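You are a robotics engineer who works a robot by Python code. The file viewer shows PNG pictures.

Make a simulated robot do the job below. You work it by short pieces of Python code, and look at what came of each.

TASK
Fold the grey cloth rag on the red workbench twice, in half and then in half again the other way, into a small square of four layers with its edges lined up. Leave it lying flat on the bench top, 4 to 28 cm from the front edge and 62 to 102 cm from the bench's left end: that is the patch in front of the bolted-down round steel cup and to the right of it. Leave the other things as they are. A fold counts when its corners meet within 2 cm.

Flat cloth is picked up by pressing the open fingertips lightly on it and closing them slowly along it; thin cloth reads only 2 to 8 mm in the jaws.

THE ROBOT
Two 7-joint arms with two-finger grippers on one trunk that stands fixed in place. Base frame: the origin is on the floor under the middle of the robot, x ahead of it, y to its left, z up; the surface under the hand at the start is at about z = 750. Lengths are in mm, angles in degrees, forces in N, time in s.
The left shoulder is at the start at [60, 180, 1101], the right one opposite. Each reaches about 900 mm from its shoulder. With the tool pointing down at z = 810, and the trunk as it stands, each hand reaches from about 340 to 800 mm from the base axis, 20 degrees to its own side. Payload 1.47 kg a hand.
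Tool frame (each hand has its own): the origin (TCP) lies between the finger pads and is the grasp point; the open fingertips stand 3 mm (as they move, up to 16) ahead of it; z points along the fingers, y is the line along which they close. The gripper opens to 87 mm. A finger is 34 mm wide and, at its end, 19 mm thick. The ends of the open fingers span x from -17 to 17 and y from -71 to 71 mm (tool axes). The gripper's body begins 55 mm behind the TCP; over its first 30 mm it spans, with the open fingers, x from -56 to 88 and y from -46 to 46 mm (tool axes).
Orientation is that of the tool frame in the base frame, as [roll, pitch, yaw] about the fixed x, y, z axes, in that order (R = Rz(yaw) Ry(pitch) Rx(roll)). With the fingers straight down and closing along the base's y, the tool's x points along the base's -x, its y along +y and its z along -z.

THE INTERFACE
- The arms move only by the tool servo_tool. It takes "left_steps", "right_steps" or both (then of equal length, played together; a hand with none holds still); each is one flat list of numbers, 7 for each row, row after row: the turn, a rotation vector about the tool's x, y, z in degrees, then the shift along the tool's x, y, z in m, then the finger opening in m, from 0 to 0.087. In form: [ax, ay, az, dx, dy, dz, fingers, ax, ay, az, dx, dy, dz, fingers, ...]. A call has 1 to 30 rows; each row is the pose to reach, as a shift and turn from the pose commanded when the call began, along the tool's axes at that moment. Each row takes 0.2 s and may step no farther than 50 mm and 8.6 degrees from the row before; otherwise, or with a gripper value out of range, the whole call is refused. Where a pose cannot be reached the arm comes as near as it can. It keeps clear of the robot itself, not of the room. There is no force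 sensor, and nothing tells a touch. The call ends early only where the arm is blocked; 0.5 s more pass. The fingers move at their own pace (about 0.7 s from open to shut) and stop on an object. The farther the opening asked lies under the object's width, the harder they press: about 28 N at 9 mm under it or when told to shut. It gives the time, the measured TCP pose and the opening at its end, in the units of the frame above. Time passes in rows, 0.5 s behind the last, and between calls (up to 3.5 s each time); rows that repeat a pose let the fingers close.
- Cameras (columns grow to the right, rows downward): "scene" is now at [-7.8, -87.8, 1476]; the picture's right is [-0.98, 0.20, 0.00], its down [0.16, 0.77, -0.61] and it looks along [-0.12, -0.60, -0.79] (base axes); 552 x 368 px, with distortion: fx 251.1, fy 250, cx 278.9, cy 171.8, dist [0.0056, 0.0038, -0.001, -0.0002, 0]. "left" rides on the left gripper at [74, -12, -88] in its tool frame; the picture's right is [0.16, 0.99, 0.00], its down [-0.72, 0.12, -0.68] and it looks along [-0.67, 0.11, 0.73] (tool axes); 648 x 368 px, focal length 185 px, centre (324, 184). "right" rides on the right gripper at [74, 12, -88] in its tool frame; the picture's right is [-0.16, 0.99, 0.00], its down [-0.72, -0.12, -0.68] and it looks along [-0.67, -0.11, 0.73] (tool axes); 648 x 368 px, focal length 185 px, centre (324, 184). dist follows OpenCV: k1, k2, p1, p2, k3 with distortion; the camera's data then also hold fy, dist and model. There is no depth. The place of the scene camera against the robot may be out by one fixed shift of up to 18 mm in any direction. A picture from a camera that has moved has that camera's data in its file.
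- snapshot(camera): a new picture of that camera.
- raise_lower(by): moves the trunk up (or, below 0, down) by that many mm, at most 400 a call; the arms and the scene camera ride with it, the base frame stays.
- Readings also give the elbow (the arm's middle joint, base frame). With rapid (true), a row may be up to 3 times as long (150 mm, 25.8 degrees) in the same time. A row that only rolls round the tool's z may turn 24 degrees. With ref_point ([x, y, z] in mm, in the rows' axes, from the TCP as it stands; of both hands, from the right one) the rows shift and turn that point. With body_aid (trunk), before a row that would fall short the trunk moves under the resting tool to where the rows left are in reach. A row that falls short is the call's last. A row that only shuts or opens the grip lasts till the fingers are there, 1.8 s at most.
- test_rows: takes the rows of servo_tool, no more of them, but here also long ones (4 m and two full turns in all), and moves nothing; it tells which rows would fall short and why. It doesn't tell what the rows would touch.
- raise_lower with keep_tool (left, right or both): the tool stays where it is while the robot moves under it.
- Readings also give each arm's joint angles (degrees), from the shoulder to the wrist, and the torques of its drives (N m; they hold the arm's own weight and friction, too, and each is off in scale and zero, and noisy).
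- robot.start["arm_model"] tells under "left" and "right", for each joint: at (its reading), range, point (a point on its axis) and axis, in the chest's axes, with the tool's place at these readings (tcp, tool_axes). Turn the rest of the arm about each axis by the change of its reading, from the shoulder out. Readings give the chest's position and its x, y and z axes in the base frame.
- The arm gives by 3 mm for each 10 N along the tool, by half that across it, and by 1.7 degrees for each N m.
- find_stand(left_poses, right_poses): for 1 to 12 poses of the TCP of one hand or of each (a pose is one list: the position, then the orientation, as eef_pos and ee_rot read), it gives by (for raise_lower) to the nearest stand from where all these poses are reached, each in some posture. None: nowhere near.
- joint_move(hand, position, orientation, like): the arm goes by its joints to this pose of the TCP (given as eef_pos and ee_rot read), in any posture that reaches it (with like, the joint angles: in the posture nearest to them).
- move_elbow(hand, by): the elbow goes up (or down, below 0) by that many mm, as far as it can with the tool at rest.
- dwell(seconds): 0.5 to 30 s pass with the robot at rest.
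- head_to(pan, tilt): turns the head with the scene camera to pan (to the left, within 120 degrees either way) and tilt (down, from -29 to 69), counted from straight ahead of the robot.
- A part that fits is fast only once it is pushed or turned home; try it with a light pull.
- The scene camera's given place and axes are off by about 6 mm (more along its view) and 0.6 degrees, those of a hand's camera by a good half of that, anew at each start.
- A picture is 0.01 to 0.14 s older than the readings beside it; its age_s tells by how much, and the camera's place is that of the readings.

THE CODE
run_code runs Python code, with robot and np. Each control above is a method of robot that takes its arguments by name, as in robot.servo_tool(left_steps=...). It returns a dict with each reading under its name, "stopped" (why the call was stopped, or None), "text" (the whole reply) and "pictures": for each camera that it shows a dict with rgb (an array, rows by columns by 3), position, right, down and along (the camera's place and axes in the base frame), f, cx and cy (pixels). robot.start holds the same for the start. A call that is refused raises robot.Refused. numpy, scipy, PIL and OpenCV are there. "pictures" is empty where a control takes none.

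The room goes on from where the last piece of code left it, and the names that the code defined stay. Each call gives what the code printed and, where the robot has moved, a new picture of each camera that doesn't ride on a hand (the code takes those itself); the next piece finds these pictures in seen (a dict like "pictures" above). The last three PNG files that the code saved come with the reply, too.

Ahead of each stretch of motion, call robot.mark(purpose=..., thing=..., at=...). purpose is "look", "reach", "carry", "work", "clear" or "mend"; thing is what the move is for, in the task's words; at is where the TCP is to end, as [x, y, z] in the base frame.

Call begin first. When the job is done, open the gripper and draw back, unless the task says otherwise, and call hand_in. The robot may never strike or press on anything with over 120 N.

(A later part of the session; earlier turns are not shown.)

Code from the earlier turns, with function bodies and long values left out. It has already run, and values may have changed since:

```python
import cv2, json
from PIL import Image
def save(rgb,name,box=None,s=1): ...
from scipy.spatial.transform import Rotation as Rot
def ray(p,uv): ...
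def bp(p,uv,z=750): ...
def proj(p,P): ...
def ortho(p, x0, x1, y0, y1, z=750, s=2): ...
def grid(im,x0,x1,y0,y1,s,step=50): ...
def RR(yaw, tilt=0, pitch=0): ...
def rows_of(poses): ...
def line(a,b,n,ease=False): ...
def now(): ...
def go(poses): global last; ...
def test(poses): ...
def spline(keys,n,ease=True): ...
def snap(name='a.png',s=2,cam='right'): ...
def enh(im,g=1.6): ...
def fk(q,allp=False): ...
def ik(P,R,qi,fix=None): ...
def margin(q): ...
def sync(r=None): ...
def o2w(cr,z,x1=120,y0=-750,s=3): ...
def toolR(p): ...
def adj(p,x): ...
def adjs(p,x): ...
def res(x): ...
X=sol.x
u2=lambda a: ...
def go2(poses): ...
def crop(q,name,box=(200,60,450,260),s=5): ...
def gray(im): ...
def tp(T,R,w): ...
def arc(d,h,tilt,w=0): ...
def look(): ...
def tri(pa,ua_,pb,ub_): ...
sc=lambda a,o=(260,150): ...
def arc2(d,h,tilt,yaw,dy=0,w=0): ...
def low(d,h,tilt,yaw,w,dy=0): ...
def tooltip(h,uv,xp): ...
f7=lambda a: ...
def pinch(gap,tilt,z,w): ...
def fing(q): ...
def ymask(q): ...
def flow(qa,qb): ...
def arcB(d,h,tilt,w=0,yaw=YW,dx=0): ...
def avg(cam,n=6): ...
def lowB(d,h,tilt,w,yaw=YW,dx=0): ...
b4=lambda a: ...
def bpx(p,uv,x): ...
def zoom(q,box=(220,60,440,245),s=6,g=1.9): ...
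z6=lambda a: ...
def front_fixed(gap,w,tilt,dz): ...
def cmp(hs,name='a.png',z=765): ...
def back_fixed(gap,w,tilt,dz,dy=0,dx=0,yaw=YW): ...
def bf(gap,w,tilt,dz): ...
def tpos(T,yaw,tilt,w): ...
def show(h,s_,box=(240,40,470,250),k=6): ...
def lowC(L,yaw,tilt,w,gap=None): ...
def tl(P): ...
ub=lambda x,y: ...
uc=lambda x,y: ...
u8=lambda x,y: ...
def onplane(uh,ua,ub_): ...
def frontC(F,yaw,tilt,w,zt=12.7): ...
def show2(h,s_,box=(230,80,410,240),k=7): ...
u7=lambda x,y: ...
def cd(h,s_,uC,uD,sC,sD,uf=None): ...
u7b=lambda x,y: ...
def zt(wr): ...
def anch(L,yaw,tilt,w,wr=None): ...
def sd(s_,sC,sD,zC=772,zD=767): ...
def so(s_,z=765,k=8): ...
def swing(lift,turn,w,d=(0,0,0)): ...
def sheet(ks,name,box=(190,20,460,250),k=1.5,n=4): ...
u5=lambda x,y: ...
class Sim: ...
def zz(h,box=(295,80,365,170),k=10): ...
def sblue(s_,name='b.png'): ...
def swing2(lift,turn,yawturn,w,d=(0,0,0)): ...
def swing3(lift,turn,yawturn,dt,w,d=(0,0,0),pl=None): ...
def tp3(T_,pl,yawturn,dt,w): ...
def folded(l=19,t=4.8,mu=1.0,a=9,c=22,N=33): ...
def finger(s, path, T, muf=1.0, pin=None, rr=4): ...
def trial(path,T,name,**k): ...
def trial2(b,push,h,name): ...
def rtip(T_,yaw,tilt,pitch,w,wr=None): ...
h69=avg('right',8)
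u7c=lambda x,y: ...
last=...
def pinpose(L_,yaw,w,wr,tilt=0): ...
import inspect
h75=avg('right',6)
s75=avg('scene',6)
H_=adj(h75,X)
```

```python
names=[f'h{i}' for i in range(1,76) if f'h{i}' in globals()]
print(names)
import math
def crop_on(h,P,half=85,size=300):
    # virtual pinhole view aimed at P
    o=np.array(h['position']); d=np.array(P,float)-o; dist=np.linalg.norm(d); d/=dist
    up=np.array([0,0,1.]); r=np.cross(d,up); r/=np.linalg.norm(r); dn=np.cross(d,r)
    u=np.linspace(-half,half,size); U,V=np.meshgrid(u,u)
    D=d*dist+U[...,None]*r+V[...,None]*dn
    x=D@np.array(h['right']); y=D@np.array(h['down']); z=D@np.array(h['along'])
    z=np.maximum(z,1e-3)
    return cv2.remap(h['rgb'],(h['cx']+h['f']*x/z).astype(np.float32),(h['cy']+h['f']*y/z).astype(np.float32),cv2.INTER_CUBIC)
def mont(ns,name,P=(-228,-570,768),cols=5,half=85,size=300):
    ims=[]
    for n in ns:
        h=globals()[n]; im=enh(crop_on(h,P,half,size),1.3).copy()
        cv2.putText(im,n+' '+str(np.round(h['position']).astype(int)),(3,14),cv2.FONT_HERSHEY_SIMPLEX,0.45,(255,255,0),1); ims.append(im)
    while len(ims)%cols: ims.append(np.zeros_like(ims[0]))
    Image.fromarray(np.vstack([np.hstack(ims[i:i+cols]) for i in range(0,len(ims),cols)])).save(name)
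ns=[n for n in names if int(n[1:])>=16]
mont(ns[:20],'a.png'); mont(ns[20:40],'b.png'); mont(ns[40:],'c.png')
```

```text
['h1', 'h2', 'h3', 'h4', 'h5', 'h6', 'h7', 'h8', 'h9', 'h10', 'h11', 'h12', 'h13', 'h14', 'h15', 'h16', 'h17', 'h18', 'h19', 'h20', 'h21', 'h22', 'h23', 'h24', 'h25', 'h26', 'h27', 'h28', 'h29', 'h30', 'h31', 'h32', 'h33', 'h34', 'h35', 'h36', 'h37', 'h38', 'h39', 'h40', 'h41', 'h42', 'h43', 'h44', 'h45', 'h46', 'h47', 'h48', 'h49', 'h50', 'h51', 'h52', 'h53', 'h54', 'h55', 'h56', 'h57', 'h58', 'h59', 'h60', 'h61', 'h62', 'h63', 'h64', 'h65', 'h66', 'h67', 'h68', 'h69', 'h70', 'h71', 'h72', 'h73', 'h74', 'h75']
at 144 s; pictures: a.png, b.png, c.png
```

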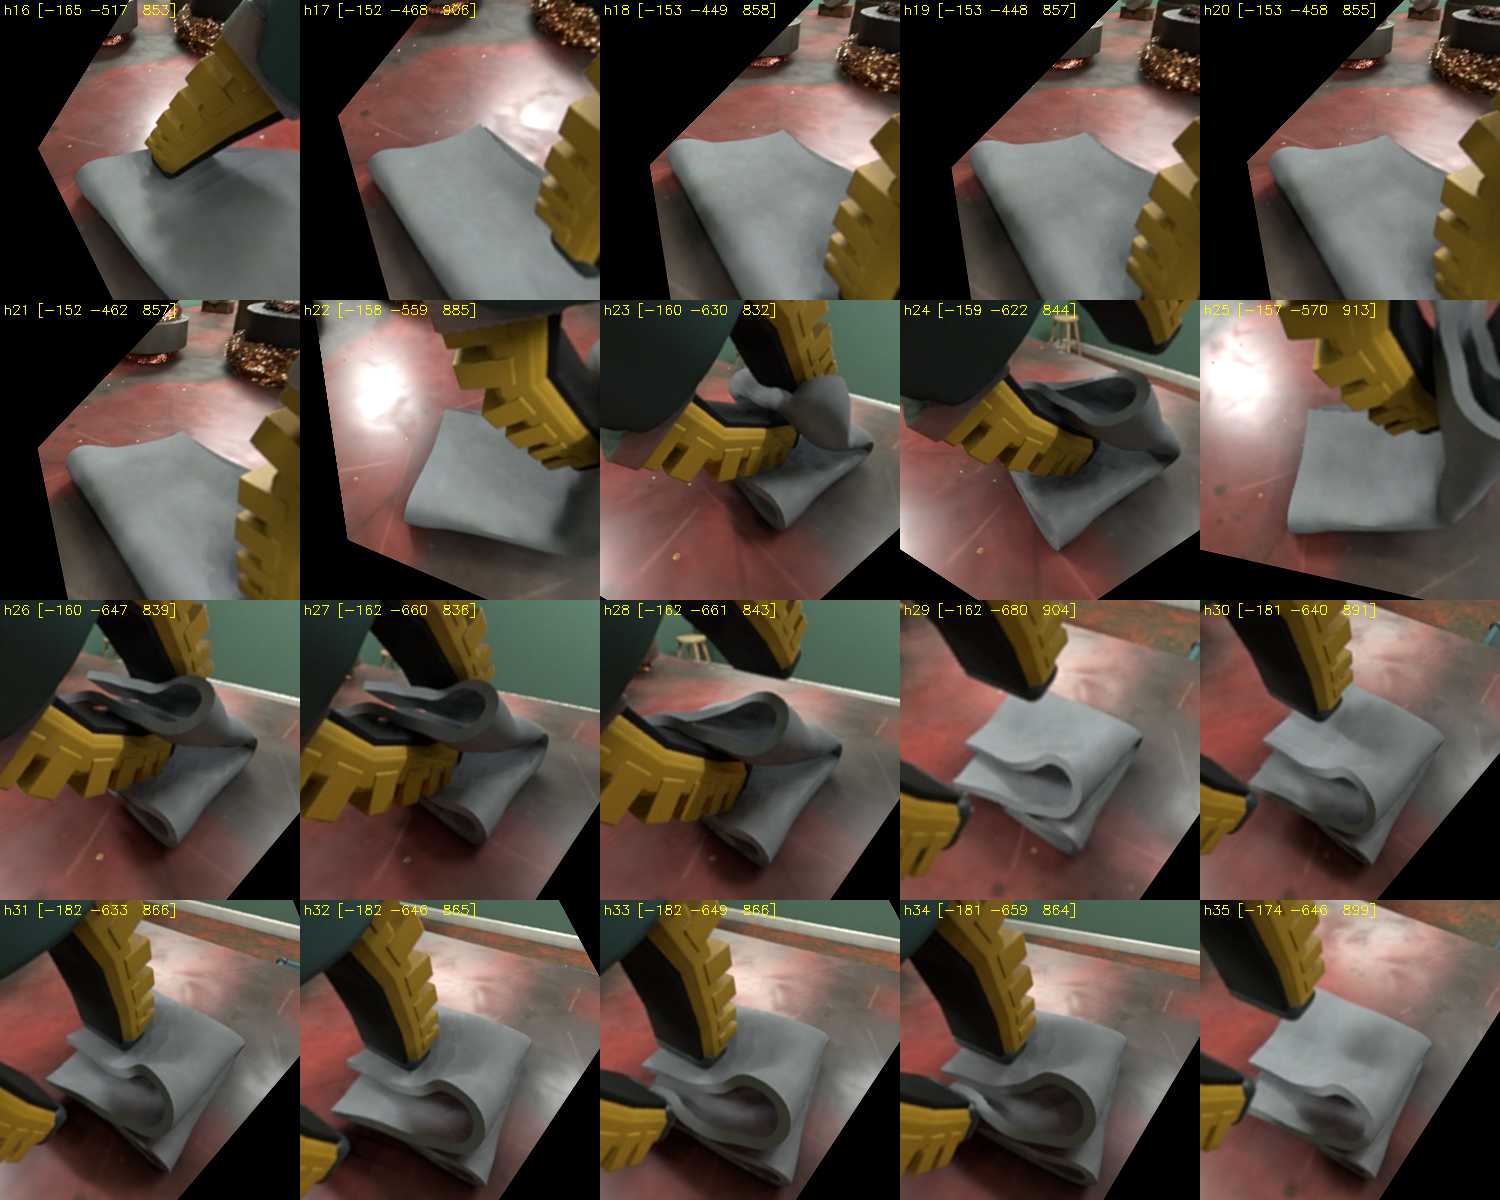

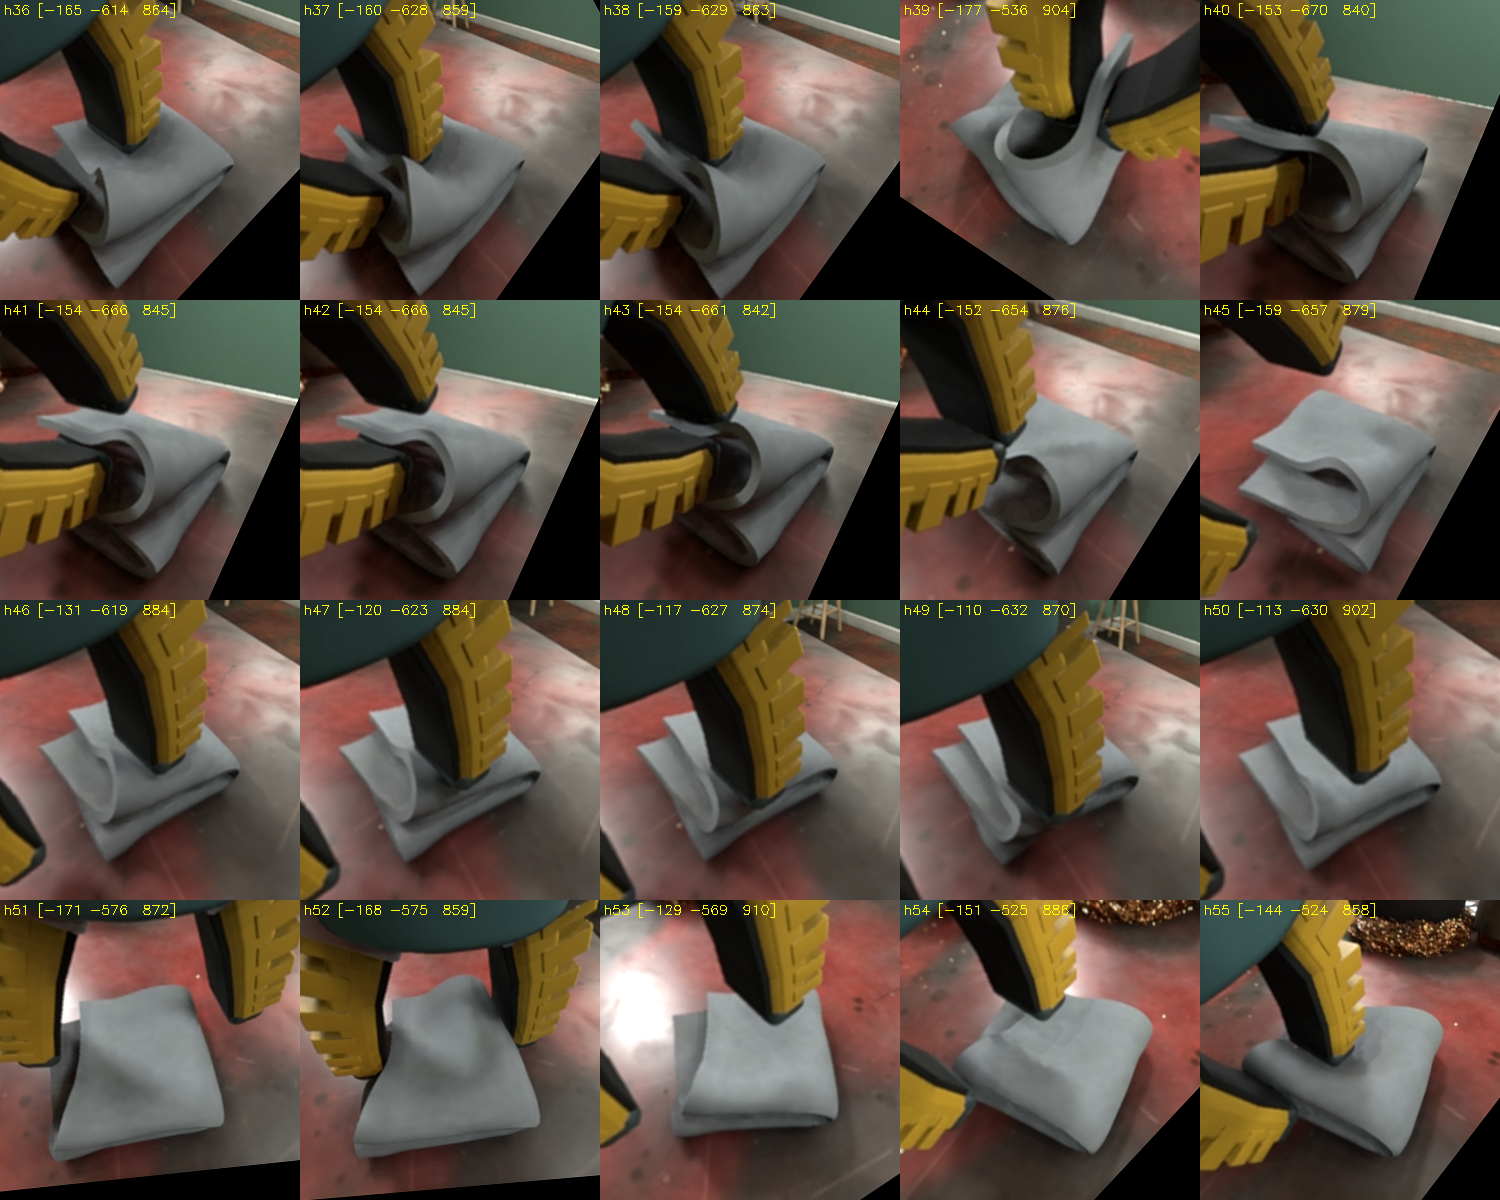

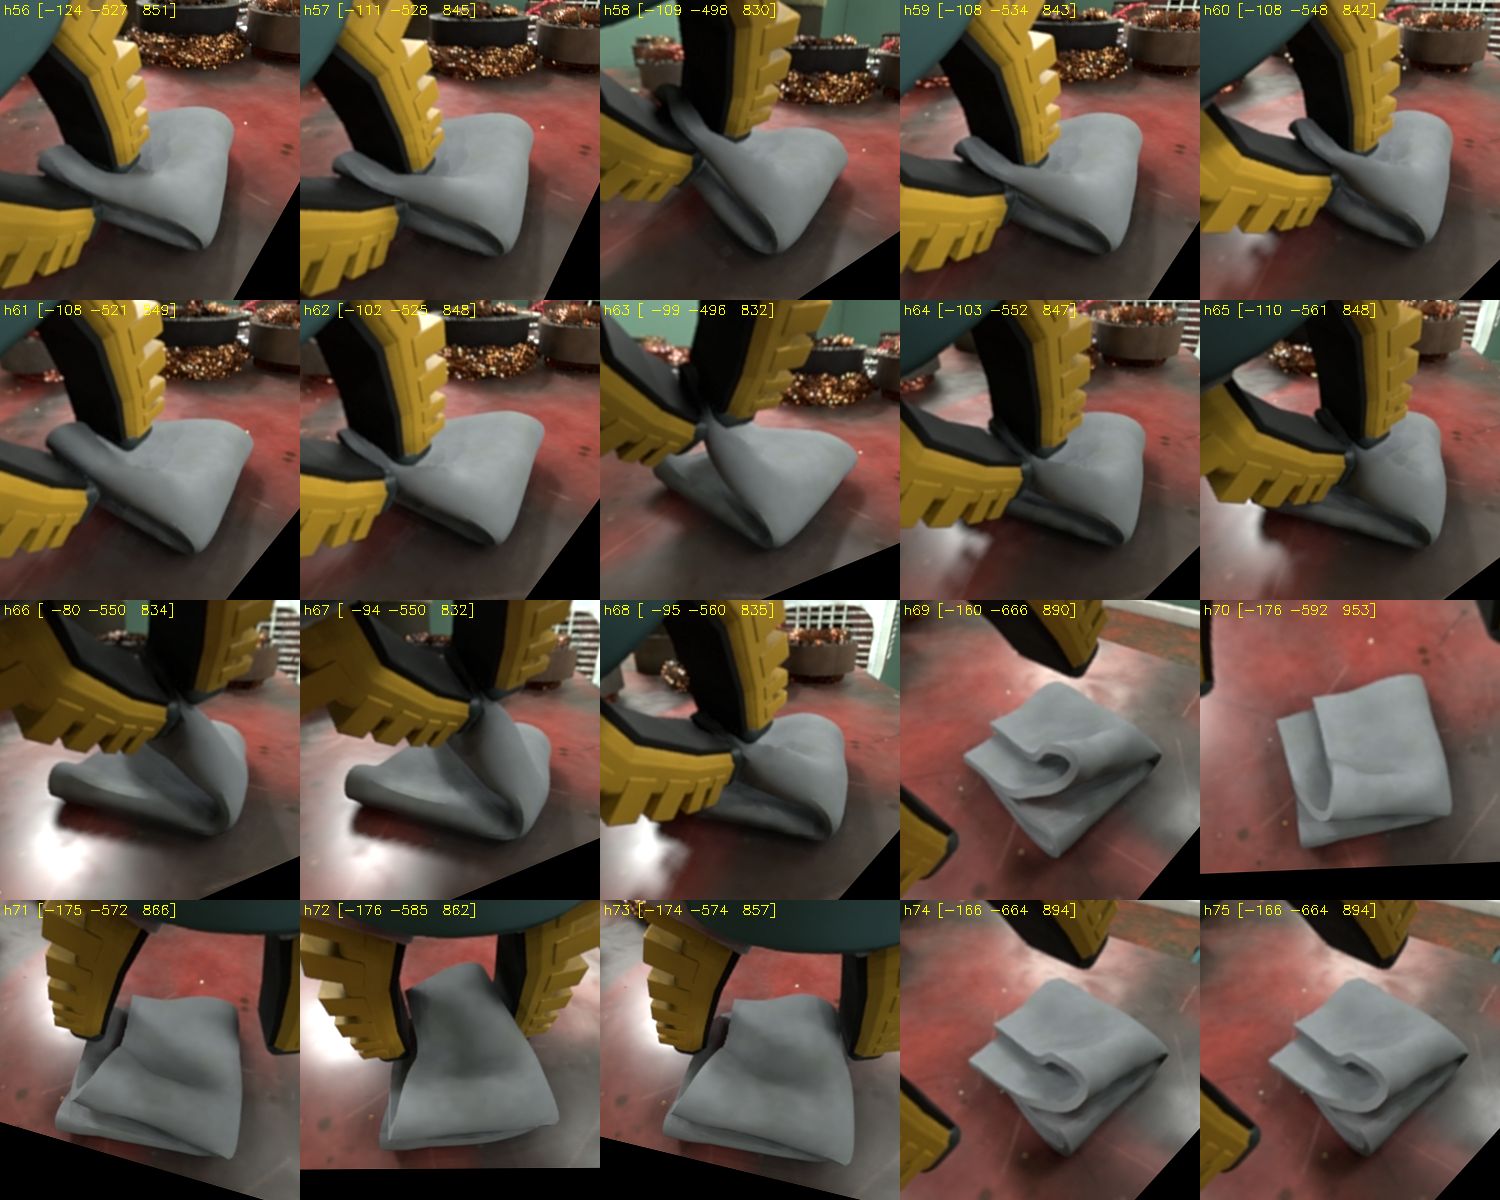

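```python
mont(['h29','h45','h70','h75','h66','h67'],'a.png',cols=3,half=75,size=520)
mont(['h17','h22','h25','h27','h39','h40'],'b.png',cols=3,half=110,size=520)
mont([f'h{i}' for i in range(1,16)],'c.png',P=(-228,-530,760),cols=5,half=130,size=300)
```

```text
at 144 s; pictures: a.png, b.png, c.png
```

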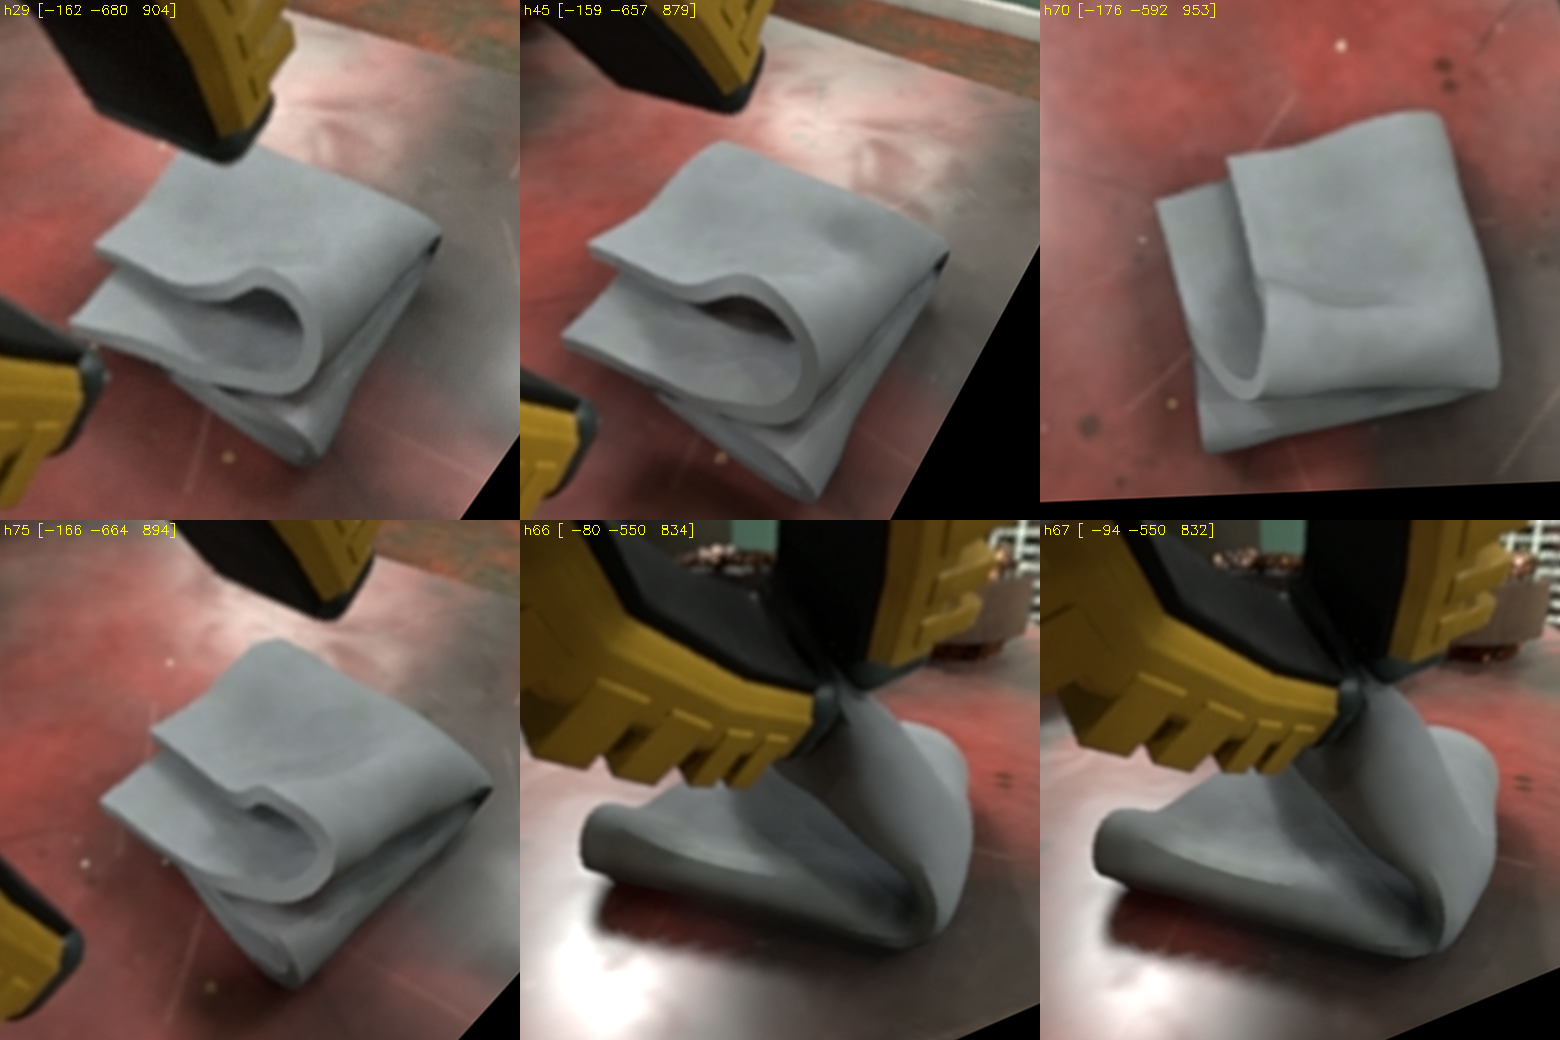

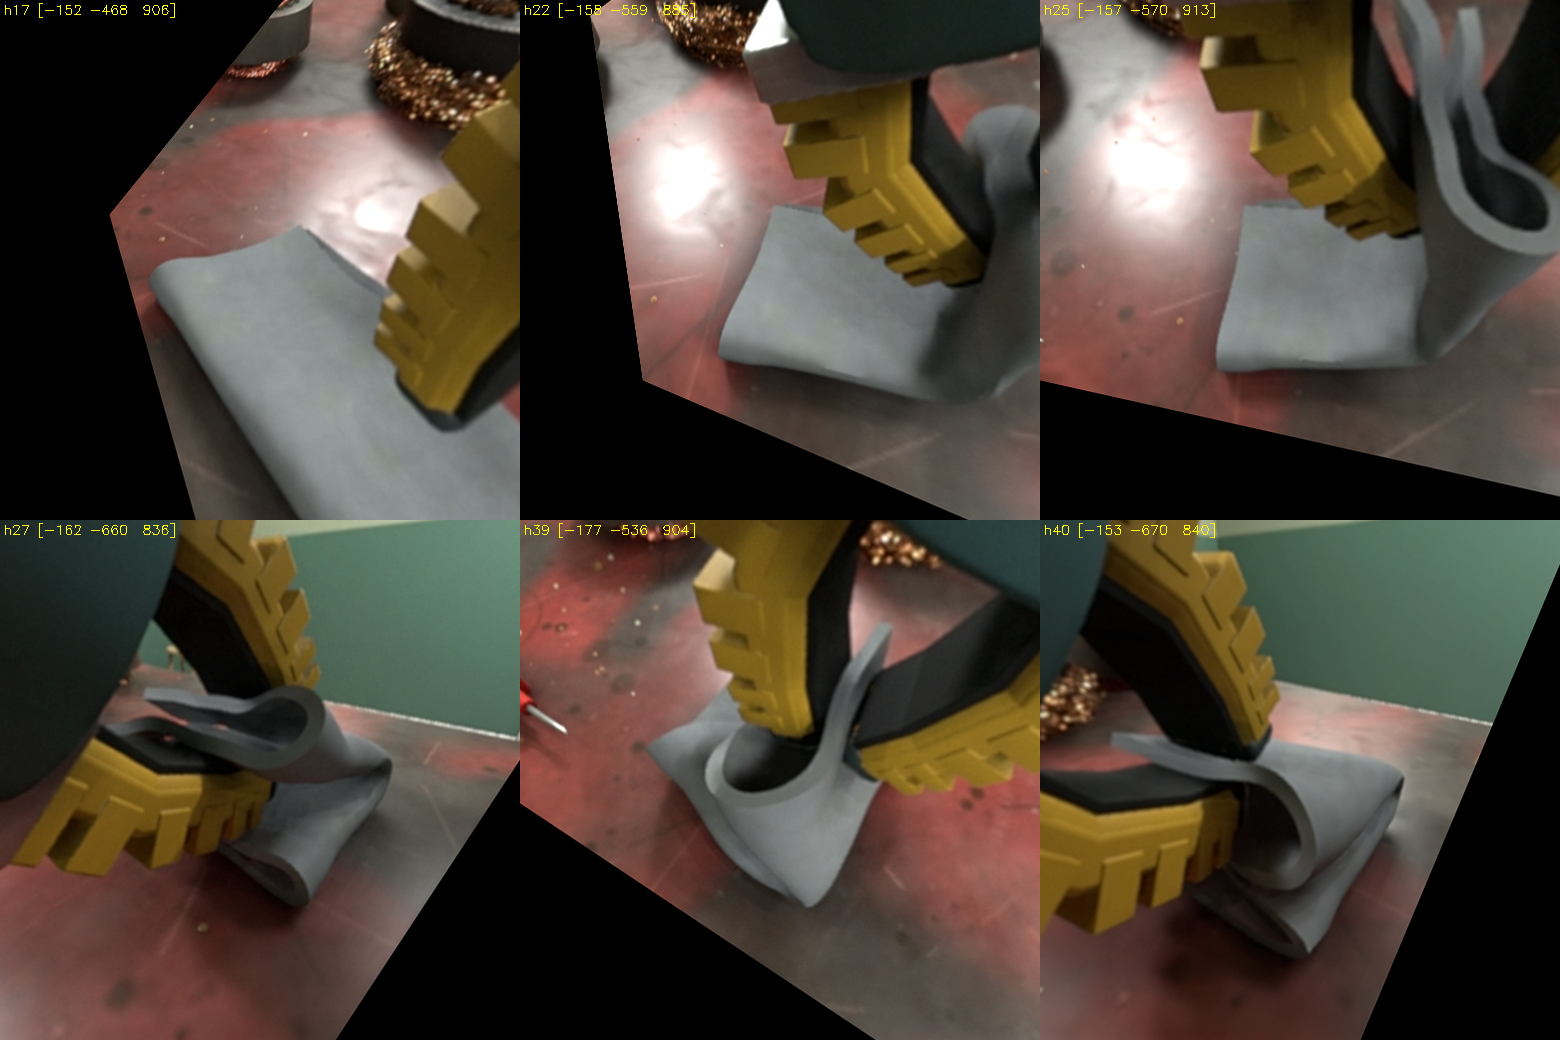

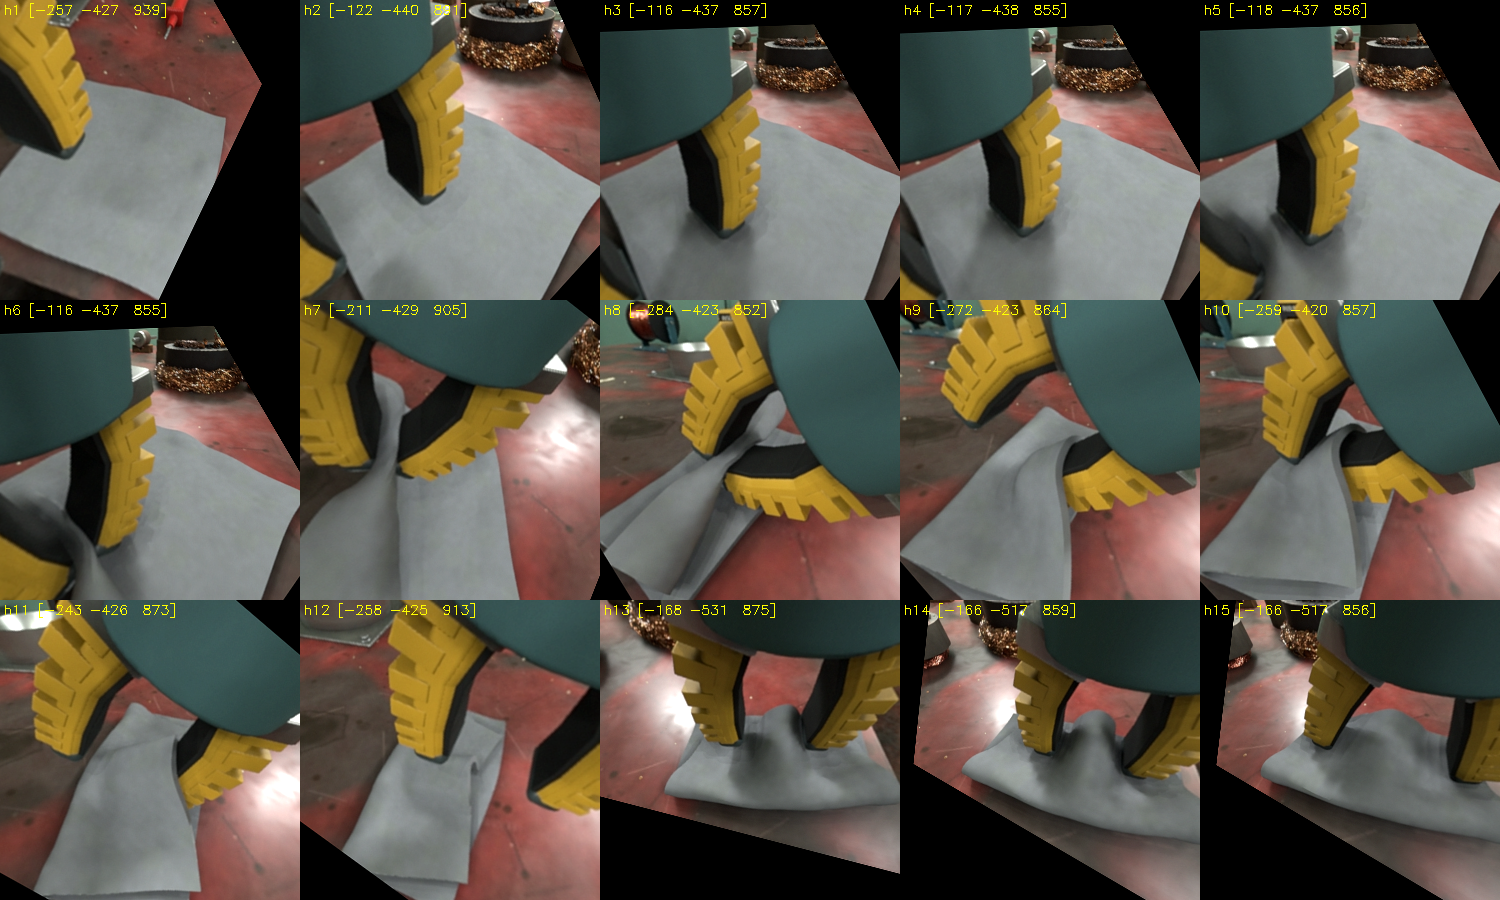

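```python
ns=['h12','h17','h18','h21','h22','h23','h24','h25','h26','h28','h29','h31','h39','h45','h49','h53','h66','h67','h69','h75']
mont(ns[:10],'a.png',P=(-262,-610,758),cols=5,half=38,size=310)
mont(ns[10:],'b.png',P=(-258,-605,758),cols=5,half=38,size=310)
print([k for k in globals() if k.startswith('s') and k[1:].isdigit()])
```

```text
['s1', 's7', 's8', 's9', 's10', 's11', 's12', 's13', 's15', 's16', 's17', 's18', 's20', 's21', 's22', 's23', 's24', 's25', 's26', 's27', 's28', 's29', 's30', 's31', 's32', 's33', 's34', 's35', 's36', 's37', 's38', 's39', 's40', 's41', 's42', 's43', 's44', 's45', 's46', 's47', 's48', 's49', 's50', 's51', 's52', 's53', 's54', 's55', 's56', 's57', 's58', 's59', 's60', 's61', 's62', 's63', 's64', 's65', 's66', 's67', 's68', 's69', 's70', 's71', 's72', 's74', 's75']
at 144 s; pictures: a.png, b.png
```

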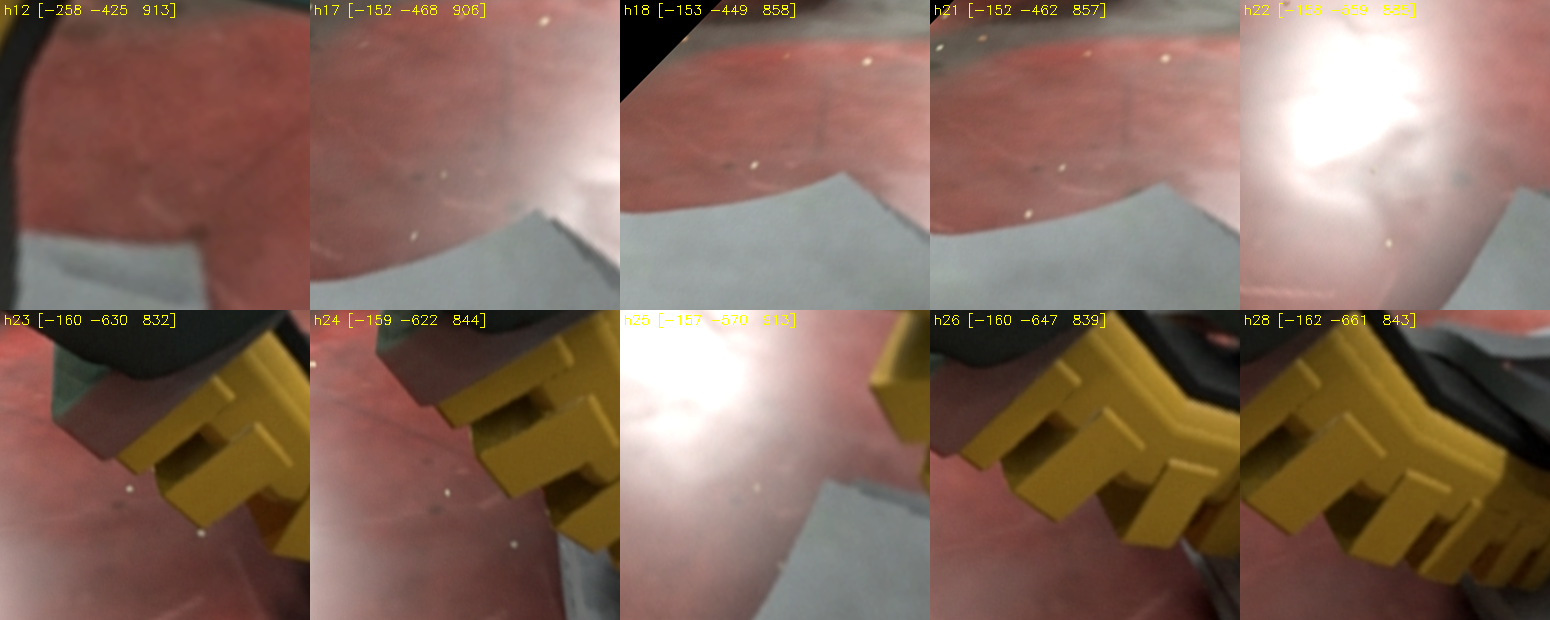

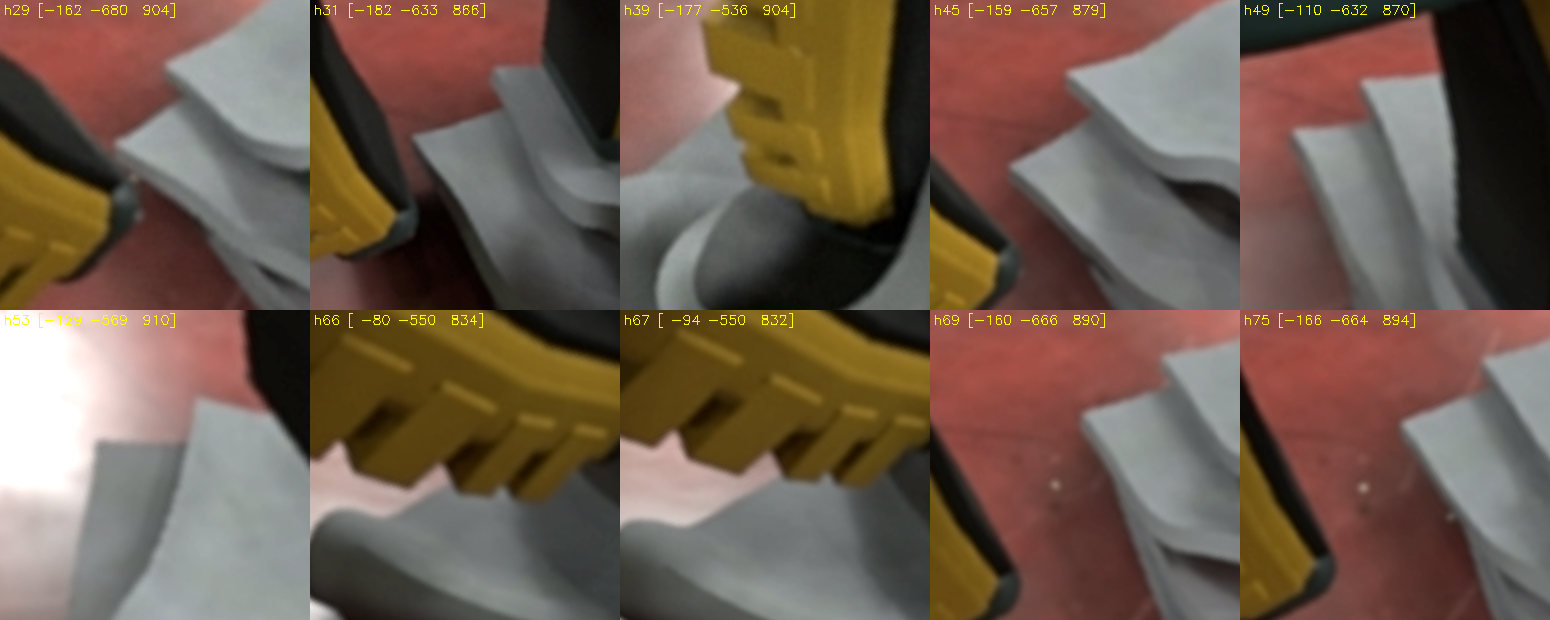

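```python
import time,os
print(os.cpu_count())
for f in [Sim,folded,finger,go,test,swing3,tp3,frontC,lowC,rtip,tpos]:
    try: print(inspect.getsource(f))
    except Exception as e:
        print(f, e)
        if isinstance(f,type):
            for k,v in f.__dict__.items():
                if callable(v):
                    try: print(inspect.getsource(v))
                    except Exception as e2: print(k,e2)
import shutil; print(shutil.which('gcc'),shutil.which('cc'),shutil.which('clang'))
```

```text
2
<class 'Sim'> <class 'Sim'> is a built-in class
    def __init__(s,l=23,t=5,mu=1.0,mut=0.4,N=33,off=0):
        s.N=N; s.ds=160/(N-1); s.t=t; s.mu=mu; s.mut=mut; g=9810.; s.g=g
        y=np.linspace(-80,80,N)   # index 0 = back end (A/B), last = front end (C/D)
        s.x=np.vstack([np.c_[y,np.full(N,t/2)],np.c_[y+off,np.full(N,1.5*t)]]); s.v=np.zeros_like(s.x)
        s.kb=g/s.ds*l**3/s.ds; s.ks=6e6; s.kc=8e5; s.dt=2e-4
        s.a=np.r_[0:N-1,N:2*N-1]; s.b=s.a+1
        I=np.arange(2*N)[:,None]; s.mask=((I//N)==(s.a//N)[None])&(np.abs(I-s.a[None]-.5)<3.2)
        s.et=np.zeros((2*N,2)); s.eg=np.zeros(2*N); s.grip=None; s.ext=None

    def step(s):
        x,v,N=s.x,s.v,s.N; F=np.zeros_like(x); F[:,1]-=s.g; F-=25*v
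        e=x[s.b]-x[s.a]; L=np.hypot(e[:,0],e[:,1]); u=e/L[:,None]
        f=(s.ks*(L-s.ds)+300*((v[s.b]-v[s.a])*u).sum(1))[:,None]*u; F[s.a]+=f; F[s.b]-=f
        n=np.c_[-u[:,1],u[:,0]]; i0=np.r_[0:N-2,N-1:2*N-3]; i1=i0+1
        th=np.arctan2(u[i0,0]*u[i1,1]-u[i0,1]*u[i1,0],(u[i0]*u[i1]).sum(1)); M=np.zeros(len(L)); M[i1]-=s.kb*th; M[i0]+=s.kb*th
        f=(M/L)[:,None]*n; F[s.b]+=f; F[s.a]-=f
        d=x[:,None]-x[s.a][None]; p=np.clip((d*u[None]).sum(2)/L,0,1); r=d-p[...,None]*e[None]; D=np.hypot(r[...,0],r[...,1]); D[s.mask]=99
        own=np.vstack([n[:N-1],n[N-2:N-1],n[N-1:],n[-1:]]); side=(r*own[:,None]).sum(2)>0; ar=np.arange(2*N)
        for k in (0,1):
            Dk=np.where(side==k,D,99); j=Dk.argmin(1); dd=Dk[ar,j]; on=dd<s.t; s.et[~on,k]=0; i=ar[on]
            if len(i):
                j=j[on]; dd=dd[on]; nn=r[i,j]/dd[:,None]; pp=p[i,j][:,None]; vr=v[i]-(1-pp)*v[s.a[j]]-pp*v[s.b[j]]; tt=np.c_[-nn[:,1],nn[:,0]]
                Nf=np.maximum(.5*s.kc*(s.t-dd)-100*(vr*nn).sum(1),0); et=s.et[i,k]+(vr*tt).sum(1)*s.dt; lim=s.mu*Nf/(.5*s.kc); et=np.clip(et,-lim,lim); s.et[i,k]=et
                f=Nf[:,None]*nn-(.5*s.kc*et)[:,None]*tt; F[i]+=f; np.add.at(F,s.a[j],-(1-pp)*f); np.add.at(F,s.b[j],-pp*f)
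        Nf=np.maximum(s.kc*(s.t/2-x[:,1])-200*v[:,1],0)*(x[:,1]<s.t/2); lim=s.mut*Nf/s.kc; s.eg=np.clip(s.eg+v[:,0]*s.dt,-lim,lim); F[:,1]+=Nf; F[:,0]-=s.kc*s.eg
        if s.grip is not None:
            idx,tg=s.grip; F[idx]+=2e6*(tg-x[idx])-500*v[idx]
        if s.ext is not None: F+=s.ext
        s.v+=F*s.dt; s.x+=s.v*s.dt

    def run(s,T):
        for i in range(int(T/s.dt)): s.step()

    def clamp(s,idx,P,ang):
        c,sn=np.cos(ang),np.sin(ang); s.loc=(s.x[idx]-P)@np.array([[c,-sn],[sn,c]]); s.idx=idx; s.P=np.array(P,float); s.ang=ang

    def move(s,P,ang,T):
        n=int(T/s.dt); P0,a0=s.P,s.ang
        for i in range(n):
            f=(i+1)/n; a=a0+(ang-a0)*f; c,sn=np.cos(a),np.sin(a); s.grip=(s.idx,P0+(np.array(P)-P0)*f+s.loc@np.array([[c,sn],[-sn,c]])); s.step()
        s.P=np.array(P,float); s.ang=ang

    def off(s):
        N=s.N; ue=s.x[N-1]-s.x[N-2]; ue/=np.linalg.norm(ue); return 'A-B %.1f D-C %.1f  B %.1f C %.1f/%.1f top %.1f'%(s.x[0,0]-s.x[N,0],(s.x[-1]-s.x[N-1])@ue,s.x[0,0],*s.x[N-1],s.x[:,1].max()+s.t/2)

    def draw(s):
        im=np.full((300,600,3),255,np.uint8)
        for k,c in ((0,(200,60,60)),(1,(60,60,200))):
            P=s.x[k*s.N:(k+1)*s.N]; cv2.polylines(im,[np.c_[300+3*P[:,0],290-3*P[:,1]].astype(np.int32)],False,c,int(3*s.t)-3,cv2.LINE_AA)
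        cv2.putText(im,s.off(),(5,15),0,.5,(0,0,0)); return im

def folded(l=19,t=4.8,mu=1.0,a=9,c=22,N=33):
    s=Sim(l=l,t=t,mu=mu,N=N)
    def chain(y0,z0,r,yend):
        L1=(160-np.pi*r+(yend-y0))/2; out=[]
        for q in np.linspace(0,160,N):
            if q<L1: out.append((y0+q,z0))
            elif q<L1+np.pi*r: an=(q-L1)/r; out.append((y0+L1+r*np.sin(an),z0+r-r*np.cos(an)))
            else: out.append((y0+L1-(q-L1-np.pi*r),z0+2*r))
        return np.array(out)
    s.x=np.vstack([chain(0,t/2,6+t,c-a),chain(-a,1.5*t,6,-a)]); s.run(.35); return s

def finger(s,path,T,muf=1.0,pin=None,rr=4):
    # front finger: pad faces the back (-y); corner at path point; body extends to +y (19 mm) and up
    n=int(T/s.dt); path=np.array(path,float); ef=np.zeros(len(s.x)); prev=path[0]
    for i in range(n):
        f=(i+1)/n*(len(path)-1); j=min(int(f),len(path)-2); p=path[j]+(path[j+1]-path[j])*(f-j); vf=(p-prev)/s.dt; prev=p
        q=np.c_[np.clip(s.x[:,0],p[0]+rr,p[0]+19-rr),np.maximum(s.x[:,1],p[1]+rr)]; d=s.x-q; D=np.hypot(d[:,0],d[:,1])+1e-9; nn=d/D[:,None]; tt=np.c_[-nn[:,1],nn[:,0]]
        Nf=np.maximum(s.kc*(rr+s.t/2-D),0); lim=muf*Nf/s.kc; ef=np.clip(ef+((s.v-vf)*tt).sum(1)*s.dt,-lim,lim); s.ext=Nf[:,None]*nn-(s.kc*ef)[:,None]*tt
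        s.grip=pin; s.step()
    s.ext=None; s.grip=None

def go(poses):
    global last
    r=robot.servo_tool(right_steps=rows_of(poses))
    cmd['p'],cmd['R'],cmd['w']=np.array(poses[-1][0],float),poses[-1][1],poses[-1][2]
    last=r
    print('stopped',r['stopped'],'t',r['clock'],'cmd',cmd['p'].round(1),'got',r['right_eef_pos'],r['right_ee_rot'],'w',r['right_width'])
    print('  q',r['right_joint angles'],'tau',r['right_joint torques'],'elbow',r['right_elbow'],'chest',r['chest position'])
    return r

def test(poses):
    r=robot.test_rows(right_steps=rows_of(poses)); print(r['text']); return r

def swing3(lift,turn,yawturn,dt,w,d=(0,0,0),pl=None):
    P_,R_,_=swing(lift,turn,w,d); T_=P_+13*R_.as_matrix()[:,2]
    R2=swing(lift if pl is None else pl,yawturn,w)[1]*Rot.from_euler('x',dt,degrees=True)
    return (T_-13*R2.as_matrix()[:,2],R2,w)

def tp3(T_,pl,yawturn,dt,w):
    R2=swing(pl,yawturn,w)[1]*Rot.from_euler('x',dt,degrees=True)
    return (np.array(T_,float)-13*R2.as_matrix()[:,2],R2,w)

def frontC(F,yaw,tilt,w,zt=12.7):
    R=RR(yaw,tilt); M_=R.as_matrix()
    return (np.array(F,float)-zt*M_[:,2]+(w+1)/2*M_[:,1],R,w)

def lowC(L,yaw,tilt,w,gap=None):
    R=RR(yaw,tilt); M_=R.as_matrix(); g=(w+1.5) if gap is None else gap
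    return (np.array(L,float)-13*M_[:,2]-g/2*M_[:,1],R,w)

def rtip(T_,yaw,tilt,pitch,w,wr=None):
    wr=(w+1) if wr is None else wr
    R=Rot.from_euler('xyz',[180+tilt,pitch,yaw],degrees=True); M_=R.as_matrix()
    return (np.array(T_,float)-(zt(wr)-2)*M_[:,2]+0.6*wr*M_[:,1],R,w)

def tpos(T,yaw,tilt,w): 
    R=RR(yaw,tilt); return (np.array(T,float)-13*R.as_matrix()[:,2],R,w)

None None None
at 144 s; pictures: none, as the robot has not moved
```

```python
import copy
POLY=np.array([[2.5,12.2],[7.5,12.2],[16.5,1.0],[16.5,-45],[2.5,-45]])  # (u outward, v along fingers), rounded by 2.5
def fpoly(T,tilt,g,side):
    # side +1 = back finger (+tool y); g = tip gap; sim axis 0 = forward, 1 = up
    ph=np.arcsin(np.clip((g/2-13)/66,-1,1))+np.arctan2(13,64.7)
    q=POLY-np.array([13,-50]); c,s_=np.cos(ph),np.sin(ph)
    u=13+q[:,0]*c+q[:,1]*s_; v=-50-q[:,0]*s_+q[:,1]*c
    a=np.radians(tilt); ez=np.array([np.sin(a),-np.cos(a)]); ey=np.array([-np.cos(a),-np.sin(a)])
    return np.array(T)+side*u[:,None]*ey+v[:,None]*ez
def Tfrom(tip,tilt,g,side=-1):
    P=fpoly((0,0),tilt,g,side)[0]; return np.array(tip,float)-P     # tip = centre of the pad's end rounding
def fstep(s,polys,prev,muf=1.0):
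    ext=np.zeros_like(s.x); Ft=[]
    for k in (0,1):
        P=polys[k]; E=np.roll(P,-1,0)-P; d=s.x[:,None]-P[None]; p=np.clip((d*E).sum(2)/(E*E).sum(1),0,1); r=d-p[...,None]*E; D=np.hypot(r[...,0],r[...,1]); j=D.argmin(1); ar=np.arange(len(j))
        dd=D[ar,j]+1e-9; nn=r[ar,j]/dd[:,None]; V=(P-prev[k])/s.dt; vf=V[j]*(1-p[ar,j])[:,None]+np.roll(V,-1,0)[j]*p[ar,j][:,None]
        Nf=np.maximum(2*s.kc*(2.5+s.t/2-dd),0); tt=np.c_[-nn[:,1],nn[:,0]]; lim=muf*Nf/s.kc
        s.ef[k]=np.clip(s.ef[k]+((s.v-vf)*tt).sum(1)*s.dt,-lim,lim); ext+=Nf[:,None]*nn-(s.kc*s.ef[k])[:,None]*tt
        n_=np.array([-E[4,1],E[4,0]])/np.linalg.norm(E[4]); Ft.append(abs((Nf[:,None]*nn).sum(0)@n_))
    s.ext=ext; s.step(); return min(Ft)
def play(s,keys,T=0.25,Fmax=2.5e6,frames=None):
    # keys: (front tip y, z, tilt, gap)
    for k in keys:
        k=np.array(k,float); n=int(T/s.dt); k0=s.k.copy()
        for i in range(n):
            q=k0+(k-k0)*(i+1)/n
            if q[3]<s.g_: s.g_=max(q[3],s.g_-0.03*np.clip(1-s.F/Fmax,-.2,1))
            else: s.g_=q[3]
            Tt=Tfrom(q[:2],q[2],s.g_); polys=[fpoly(Tt,q[2],s.g_,1),fpoly(Tt,q[2],s.g_,-1)]
            s.F=0.9*s.F+0.1*fstep(s,polys,s.polys); s.polys=polys
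        s.k=k
        if frames is not None: frames.append(draw2(s))
def start(s,k):
    s.k=np.array(k,float); s.g_=k[3]; s.F=0; s.ef=np.zeros((2,len(s.x))); Tt=Tfrom(k[:2],k[2],k[3]); s.polys=[fpoly(Tt,k[2],k[3],1),fpoly(Tt,k[2],k[3],-1)]
def draw2(s):
    im=np.full((260,380,3),255,np.uint8); f=lambda P:np.c_[130+2.2*P[:,0],250-2.2*P[:,1]].astype(np.int32)
    for P in getattr(s,'polys',[]): cv2.fillPoly(im,[f(P)],(220,180,0)); cv2.polylines(im,[f(P)],True,(220,180,0),11,cv2.LINE_AA)
    for k,c in ((0,(200,60,60)),(1,(60,60,200))): cv2.polylines(im,[f(s.x[k*s.N:(k+1)*s.N])],False,c,6,cv2.LINE_AA)
    cv2.line(im,(0,250),(380,250),(0,0,0)); N=s.N
    cv2.putText(im,'A%.1f D%.1f C%.1f DC%.1f g%.0f'%(s.x[N,0]-s.x[0,0],s.x[-1,0]-s.x[0,0],s.x[N-1,0]-s.x[0,0],s.x[N-1,0]-s.x[-1,0],getattr(s,'g_',0)),(5,15),0,.5,(0,0,0)); return im
def sheet(fr,name,cols=4):
    fr=list(fr)
    while len(fr)%cols: fr.append(np.full_like(fr[0],255))
    Image.fromarray(np.vstack([np.hstack(fr[i:i+cols]) for i in range(0,len(fr),cols)])).save(name)
t0=time.time()
S0=folded(l=17,t=5.5,mu=1.0,a=6,c=17)
print(S0.off(),time.time()-t0)
s=copy.deepcopy(S0); fr=[draw2(s)]
yC=s.x[s.N-1,0]; yp=yC+24
start(s,(yp,45,18,58))
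play(s,[(yp,22.5,18,58),(yp,22.5,22,42),(yp,22.5,15,32),(yp,22.5,0,22),(yp,22.5,-5,8)],frames=fr)
play(s,[(yp-5,45,10,8),(yp-8,65,30,8),(yp-15,45,50,8),(yp-20,28,60,8),(yp-20,36,50,30),(yp-25,45,40,55),(yp-60,70,30,55)],frames=fr)
s.ext=None; s.run(.2); fr.append(draw2(s))
sheet(fr,'a.png'); print(time.time()-t0)
```

```text
A-B 6.0 D-C 16.9  B -0.0 C 12.2/19.1 top 29.3 4.261131048202515
67.80382680892944
at 144 s; pictures: a.png
```

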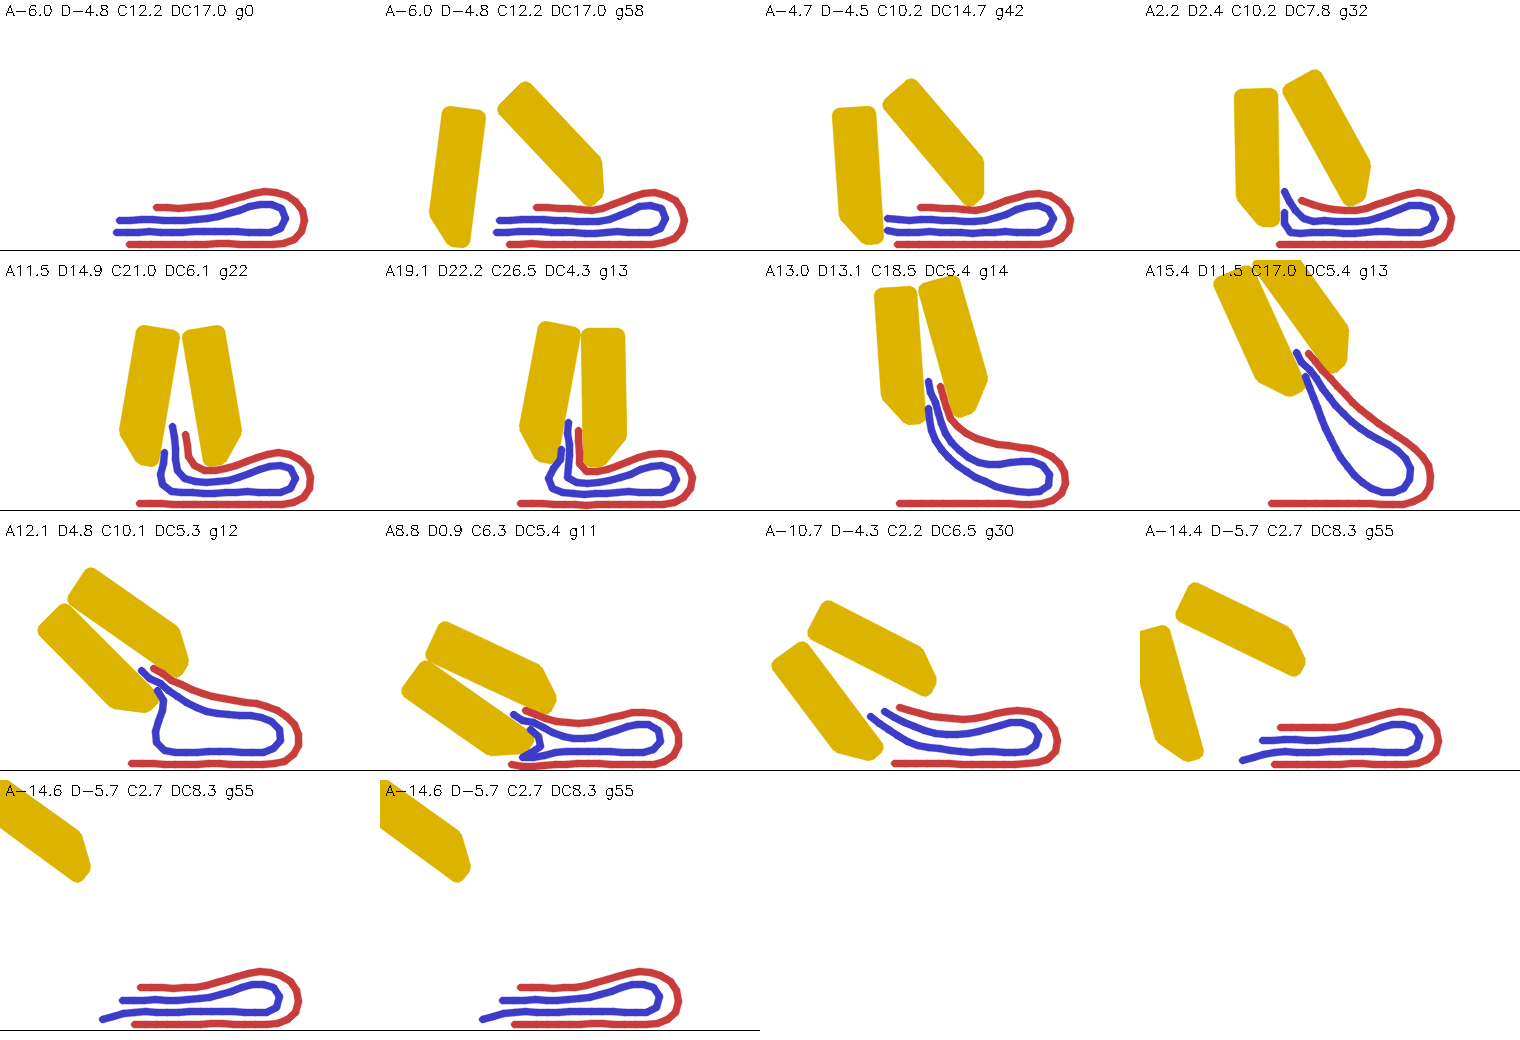

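```python
def fpin(F,yaw,tilt,w,wr=None):
    wr=(w+1.4) if wr is None else wr
    R=RR(yaw,tilt); M_=R.as_matrix()
    return (np.array(F,float)-zt(wr)*M_[:,2]+0.6*wr*M_[:,1],R,w)
def tips(r=None):
    r=r or last; R=Rot.from_euler('xyz',r['right_ee_rot'],degrees=True).as_matrix(); P=np.array(r['right_eef_pos']); wr=r['right_width']
    f=P+zt(wr)*R[:,2]-0.6*wr*R[:,1]; b=P+zt(wr)*R[:,2]+0.6*wr*R[:,1]; print('front tip',f.round(1),'back tip',b.round(1)); return f,b
tips()
F0=np.array([-243,-558,768.])
poses=[fpin((-236,-565,812),-8,20,52,58),fpin((-242,-559,797),-9,16,45,50),fpin(F0+[0,0,15],-9,14,45),fpin(F0+[0,0,6],-9,14,45),fpin(F0,-9,14,45)]
test(poses)
robot.mark(purpose='reach',thing='grey cloth rag',at=[float(v) for v in poses[-1][0].round()])
r=go2(poses); tips()
h76=avg('right',4); s76=avg('scene',4)
show2(h76,s76,(220,50,420,220),6)
```

```text
front tip [-229.4 -569.6  824.3] back tip [-237.8 -639.   793.3]
every row is in reach
stopped None t 145.4 cmd [-247.8 -588.1  775.1] got [-247.6, -586.2, 775.1] [-165.8, 0.0, -8.8] w 46.1
  q [94.3, 57.9, -49.0, 84.5, 55.1, 59.3, 30.1] tau [3.46, -22.82, -5.55, -2.8, -0.51, 0.09, 0.21] elbow [8.5, -536.2, 1152.1] chest [31.0, 0.2, 1099.7]
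front tip [-243.  -556.2  768. ] back tip [-251.2 -609.2  754.4]
at 145 s; pictures: scene, b.png, c.png
```

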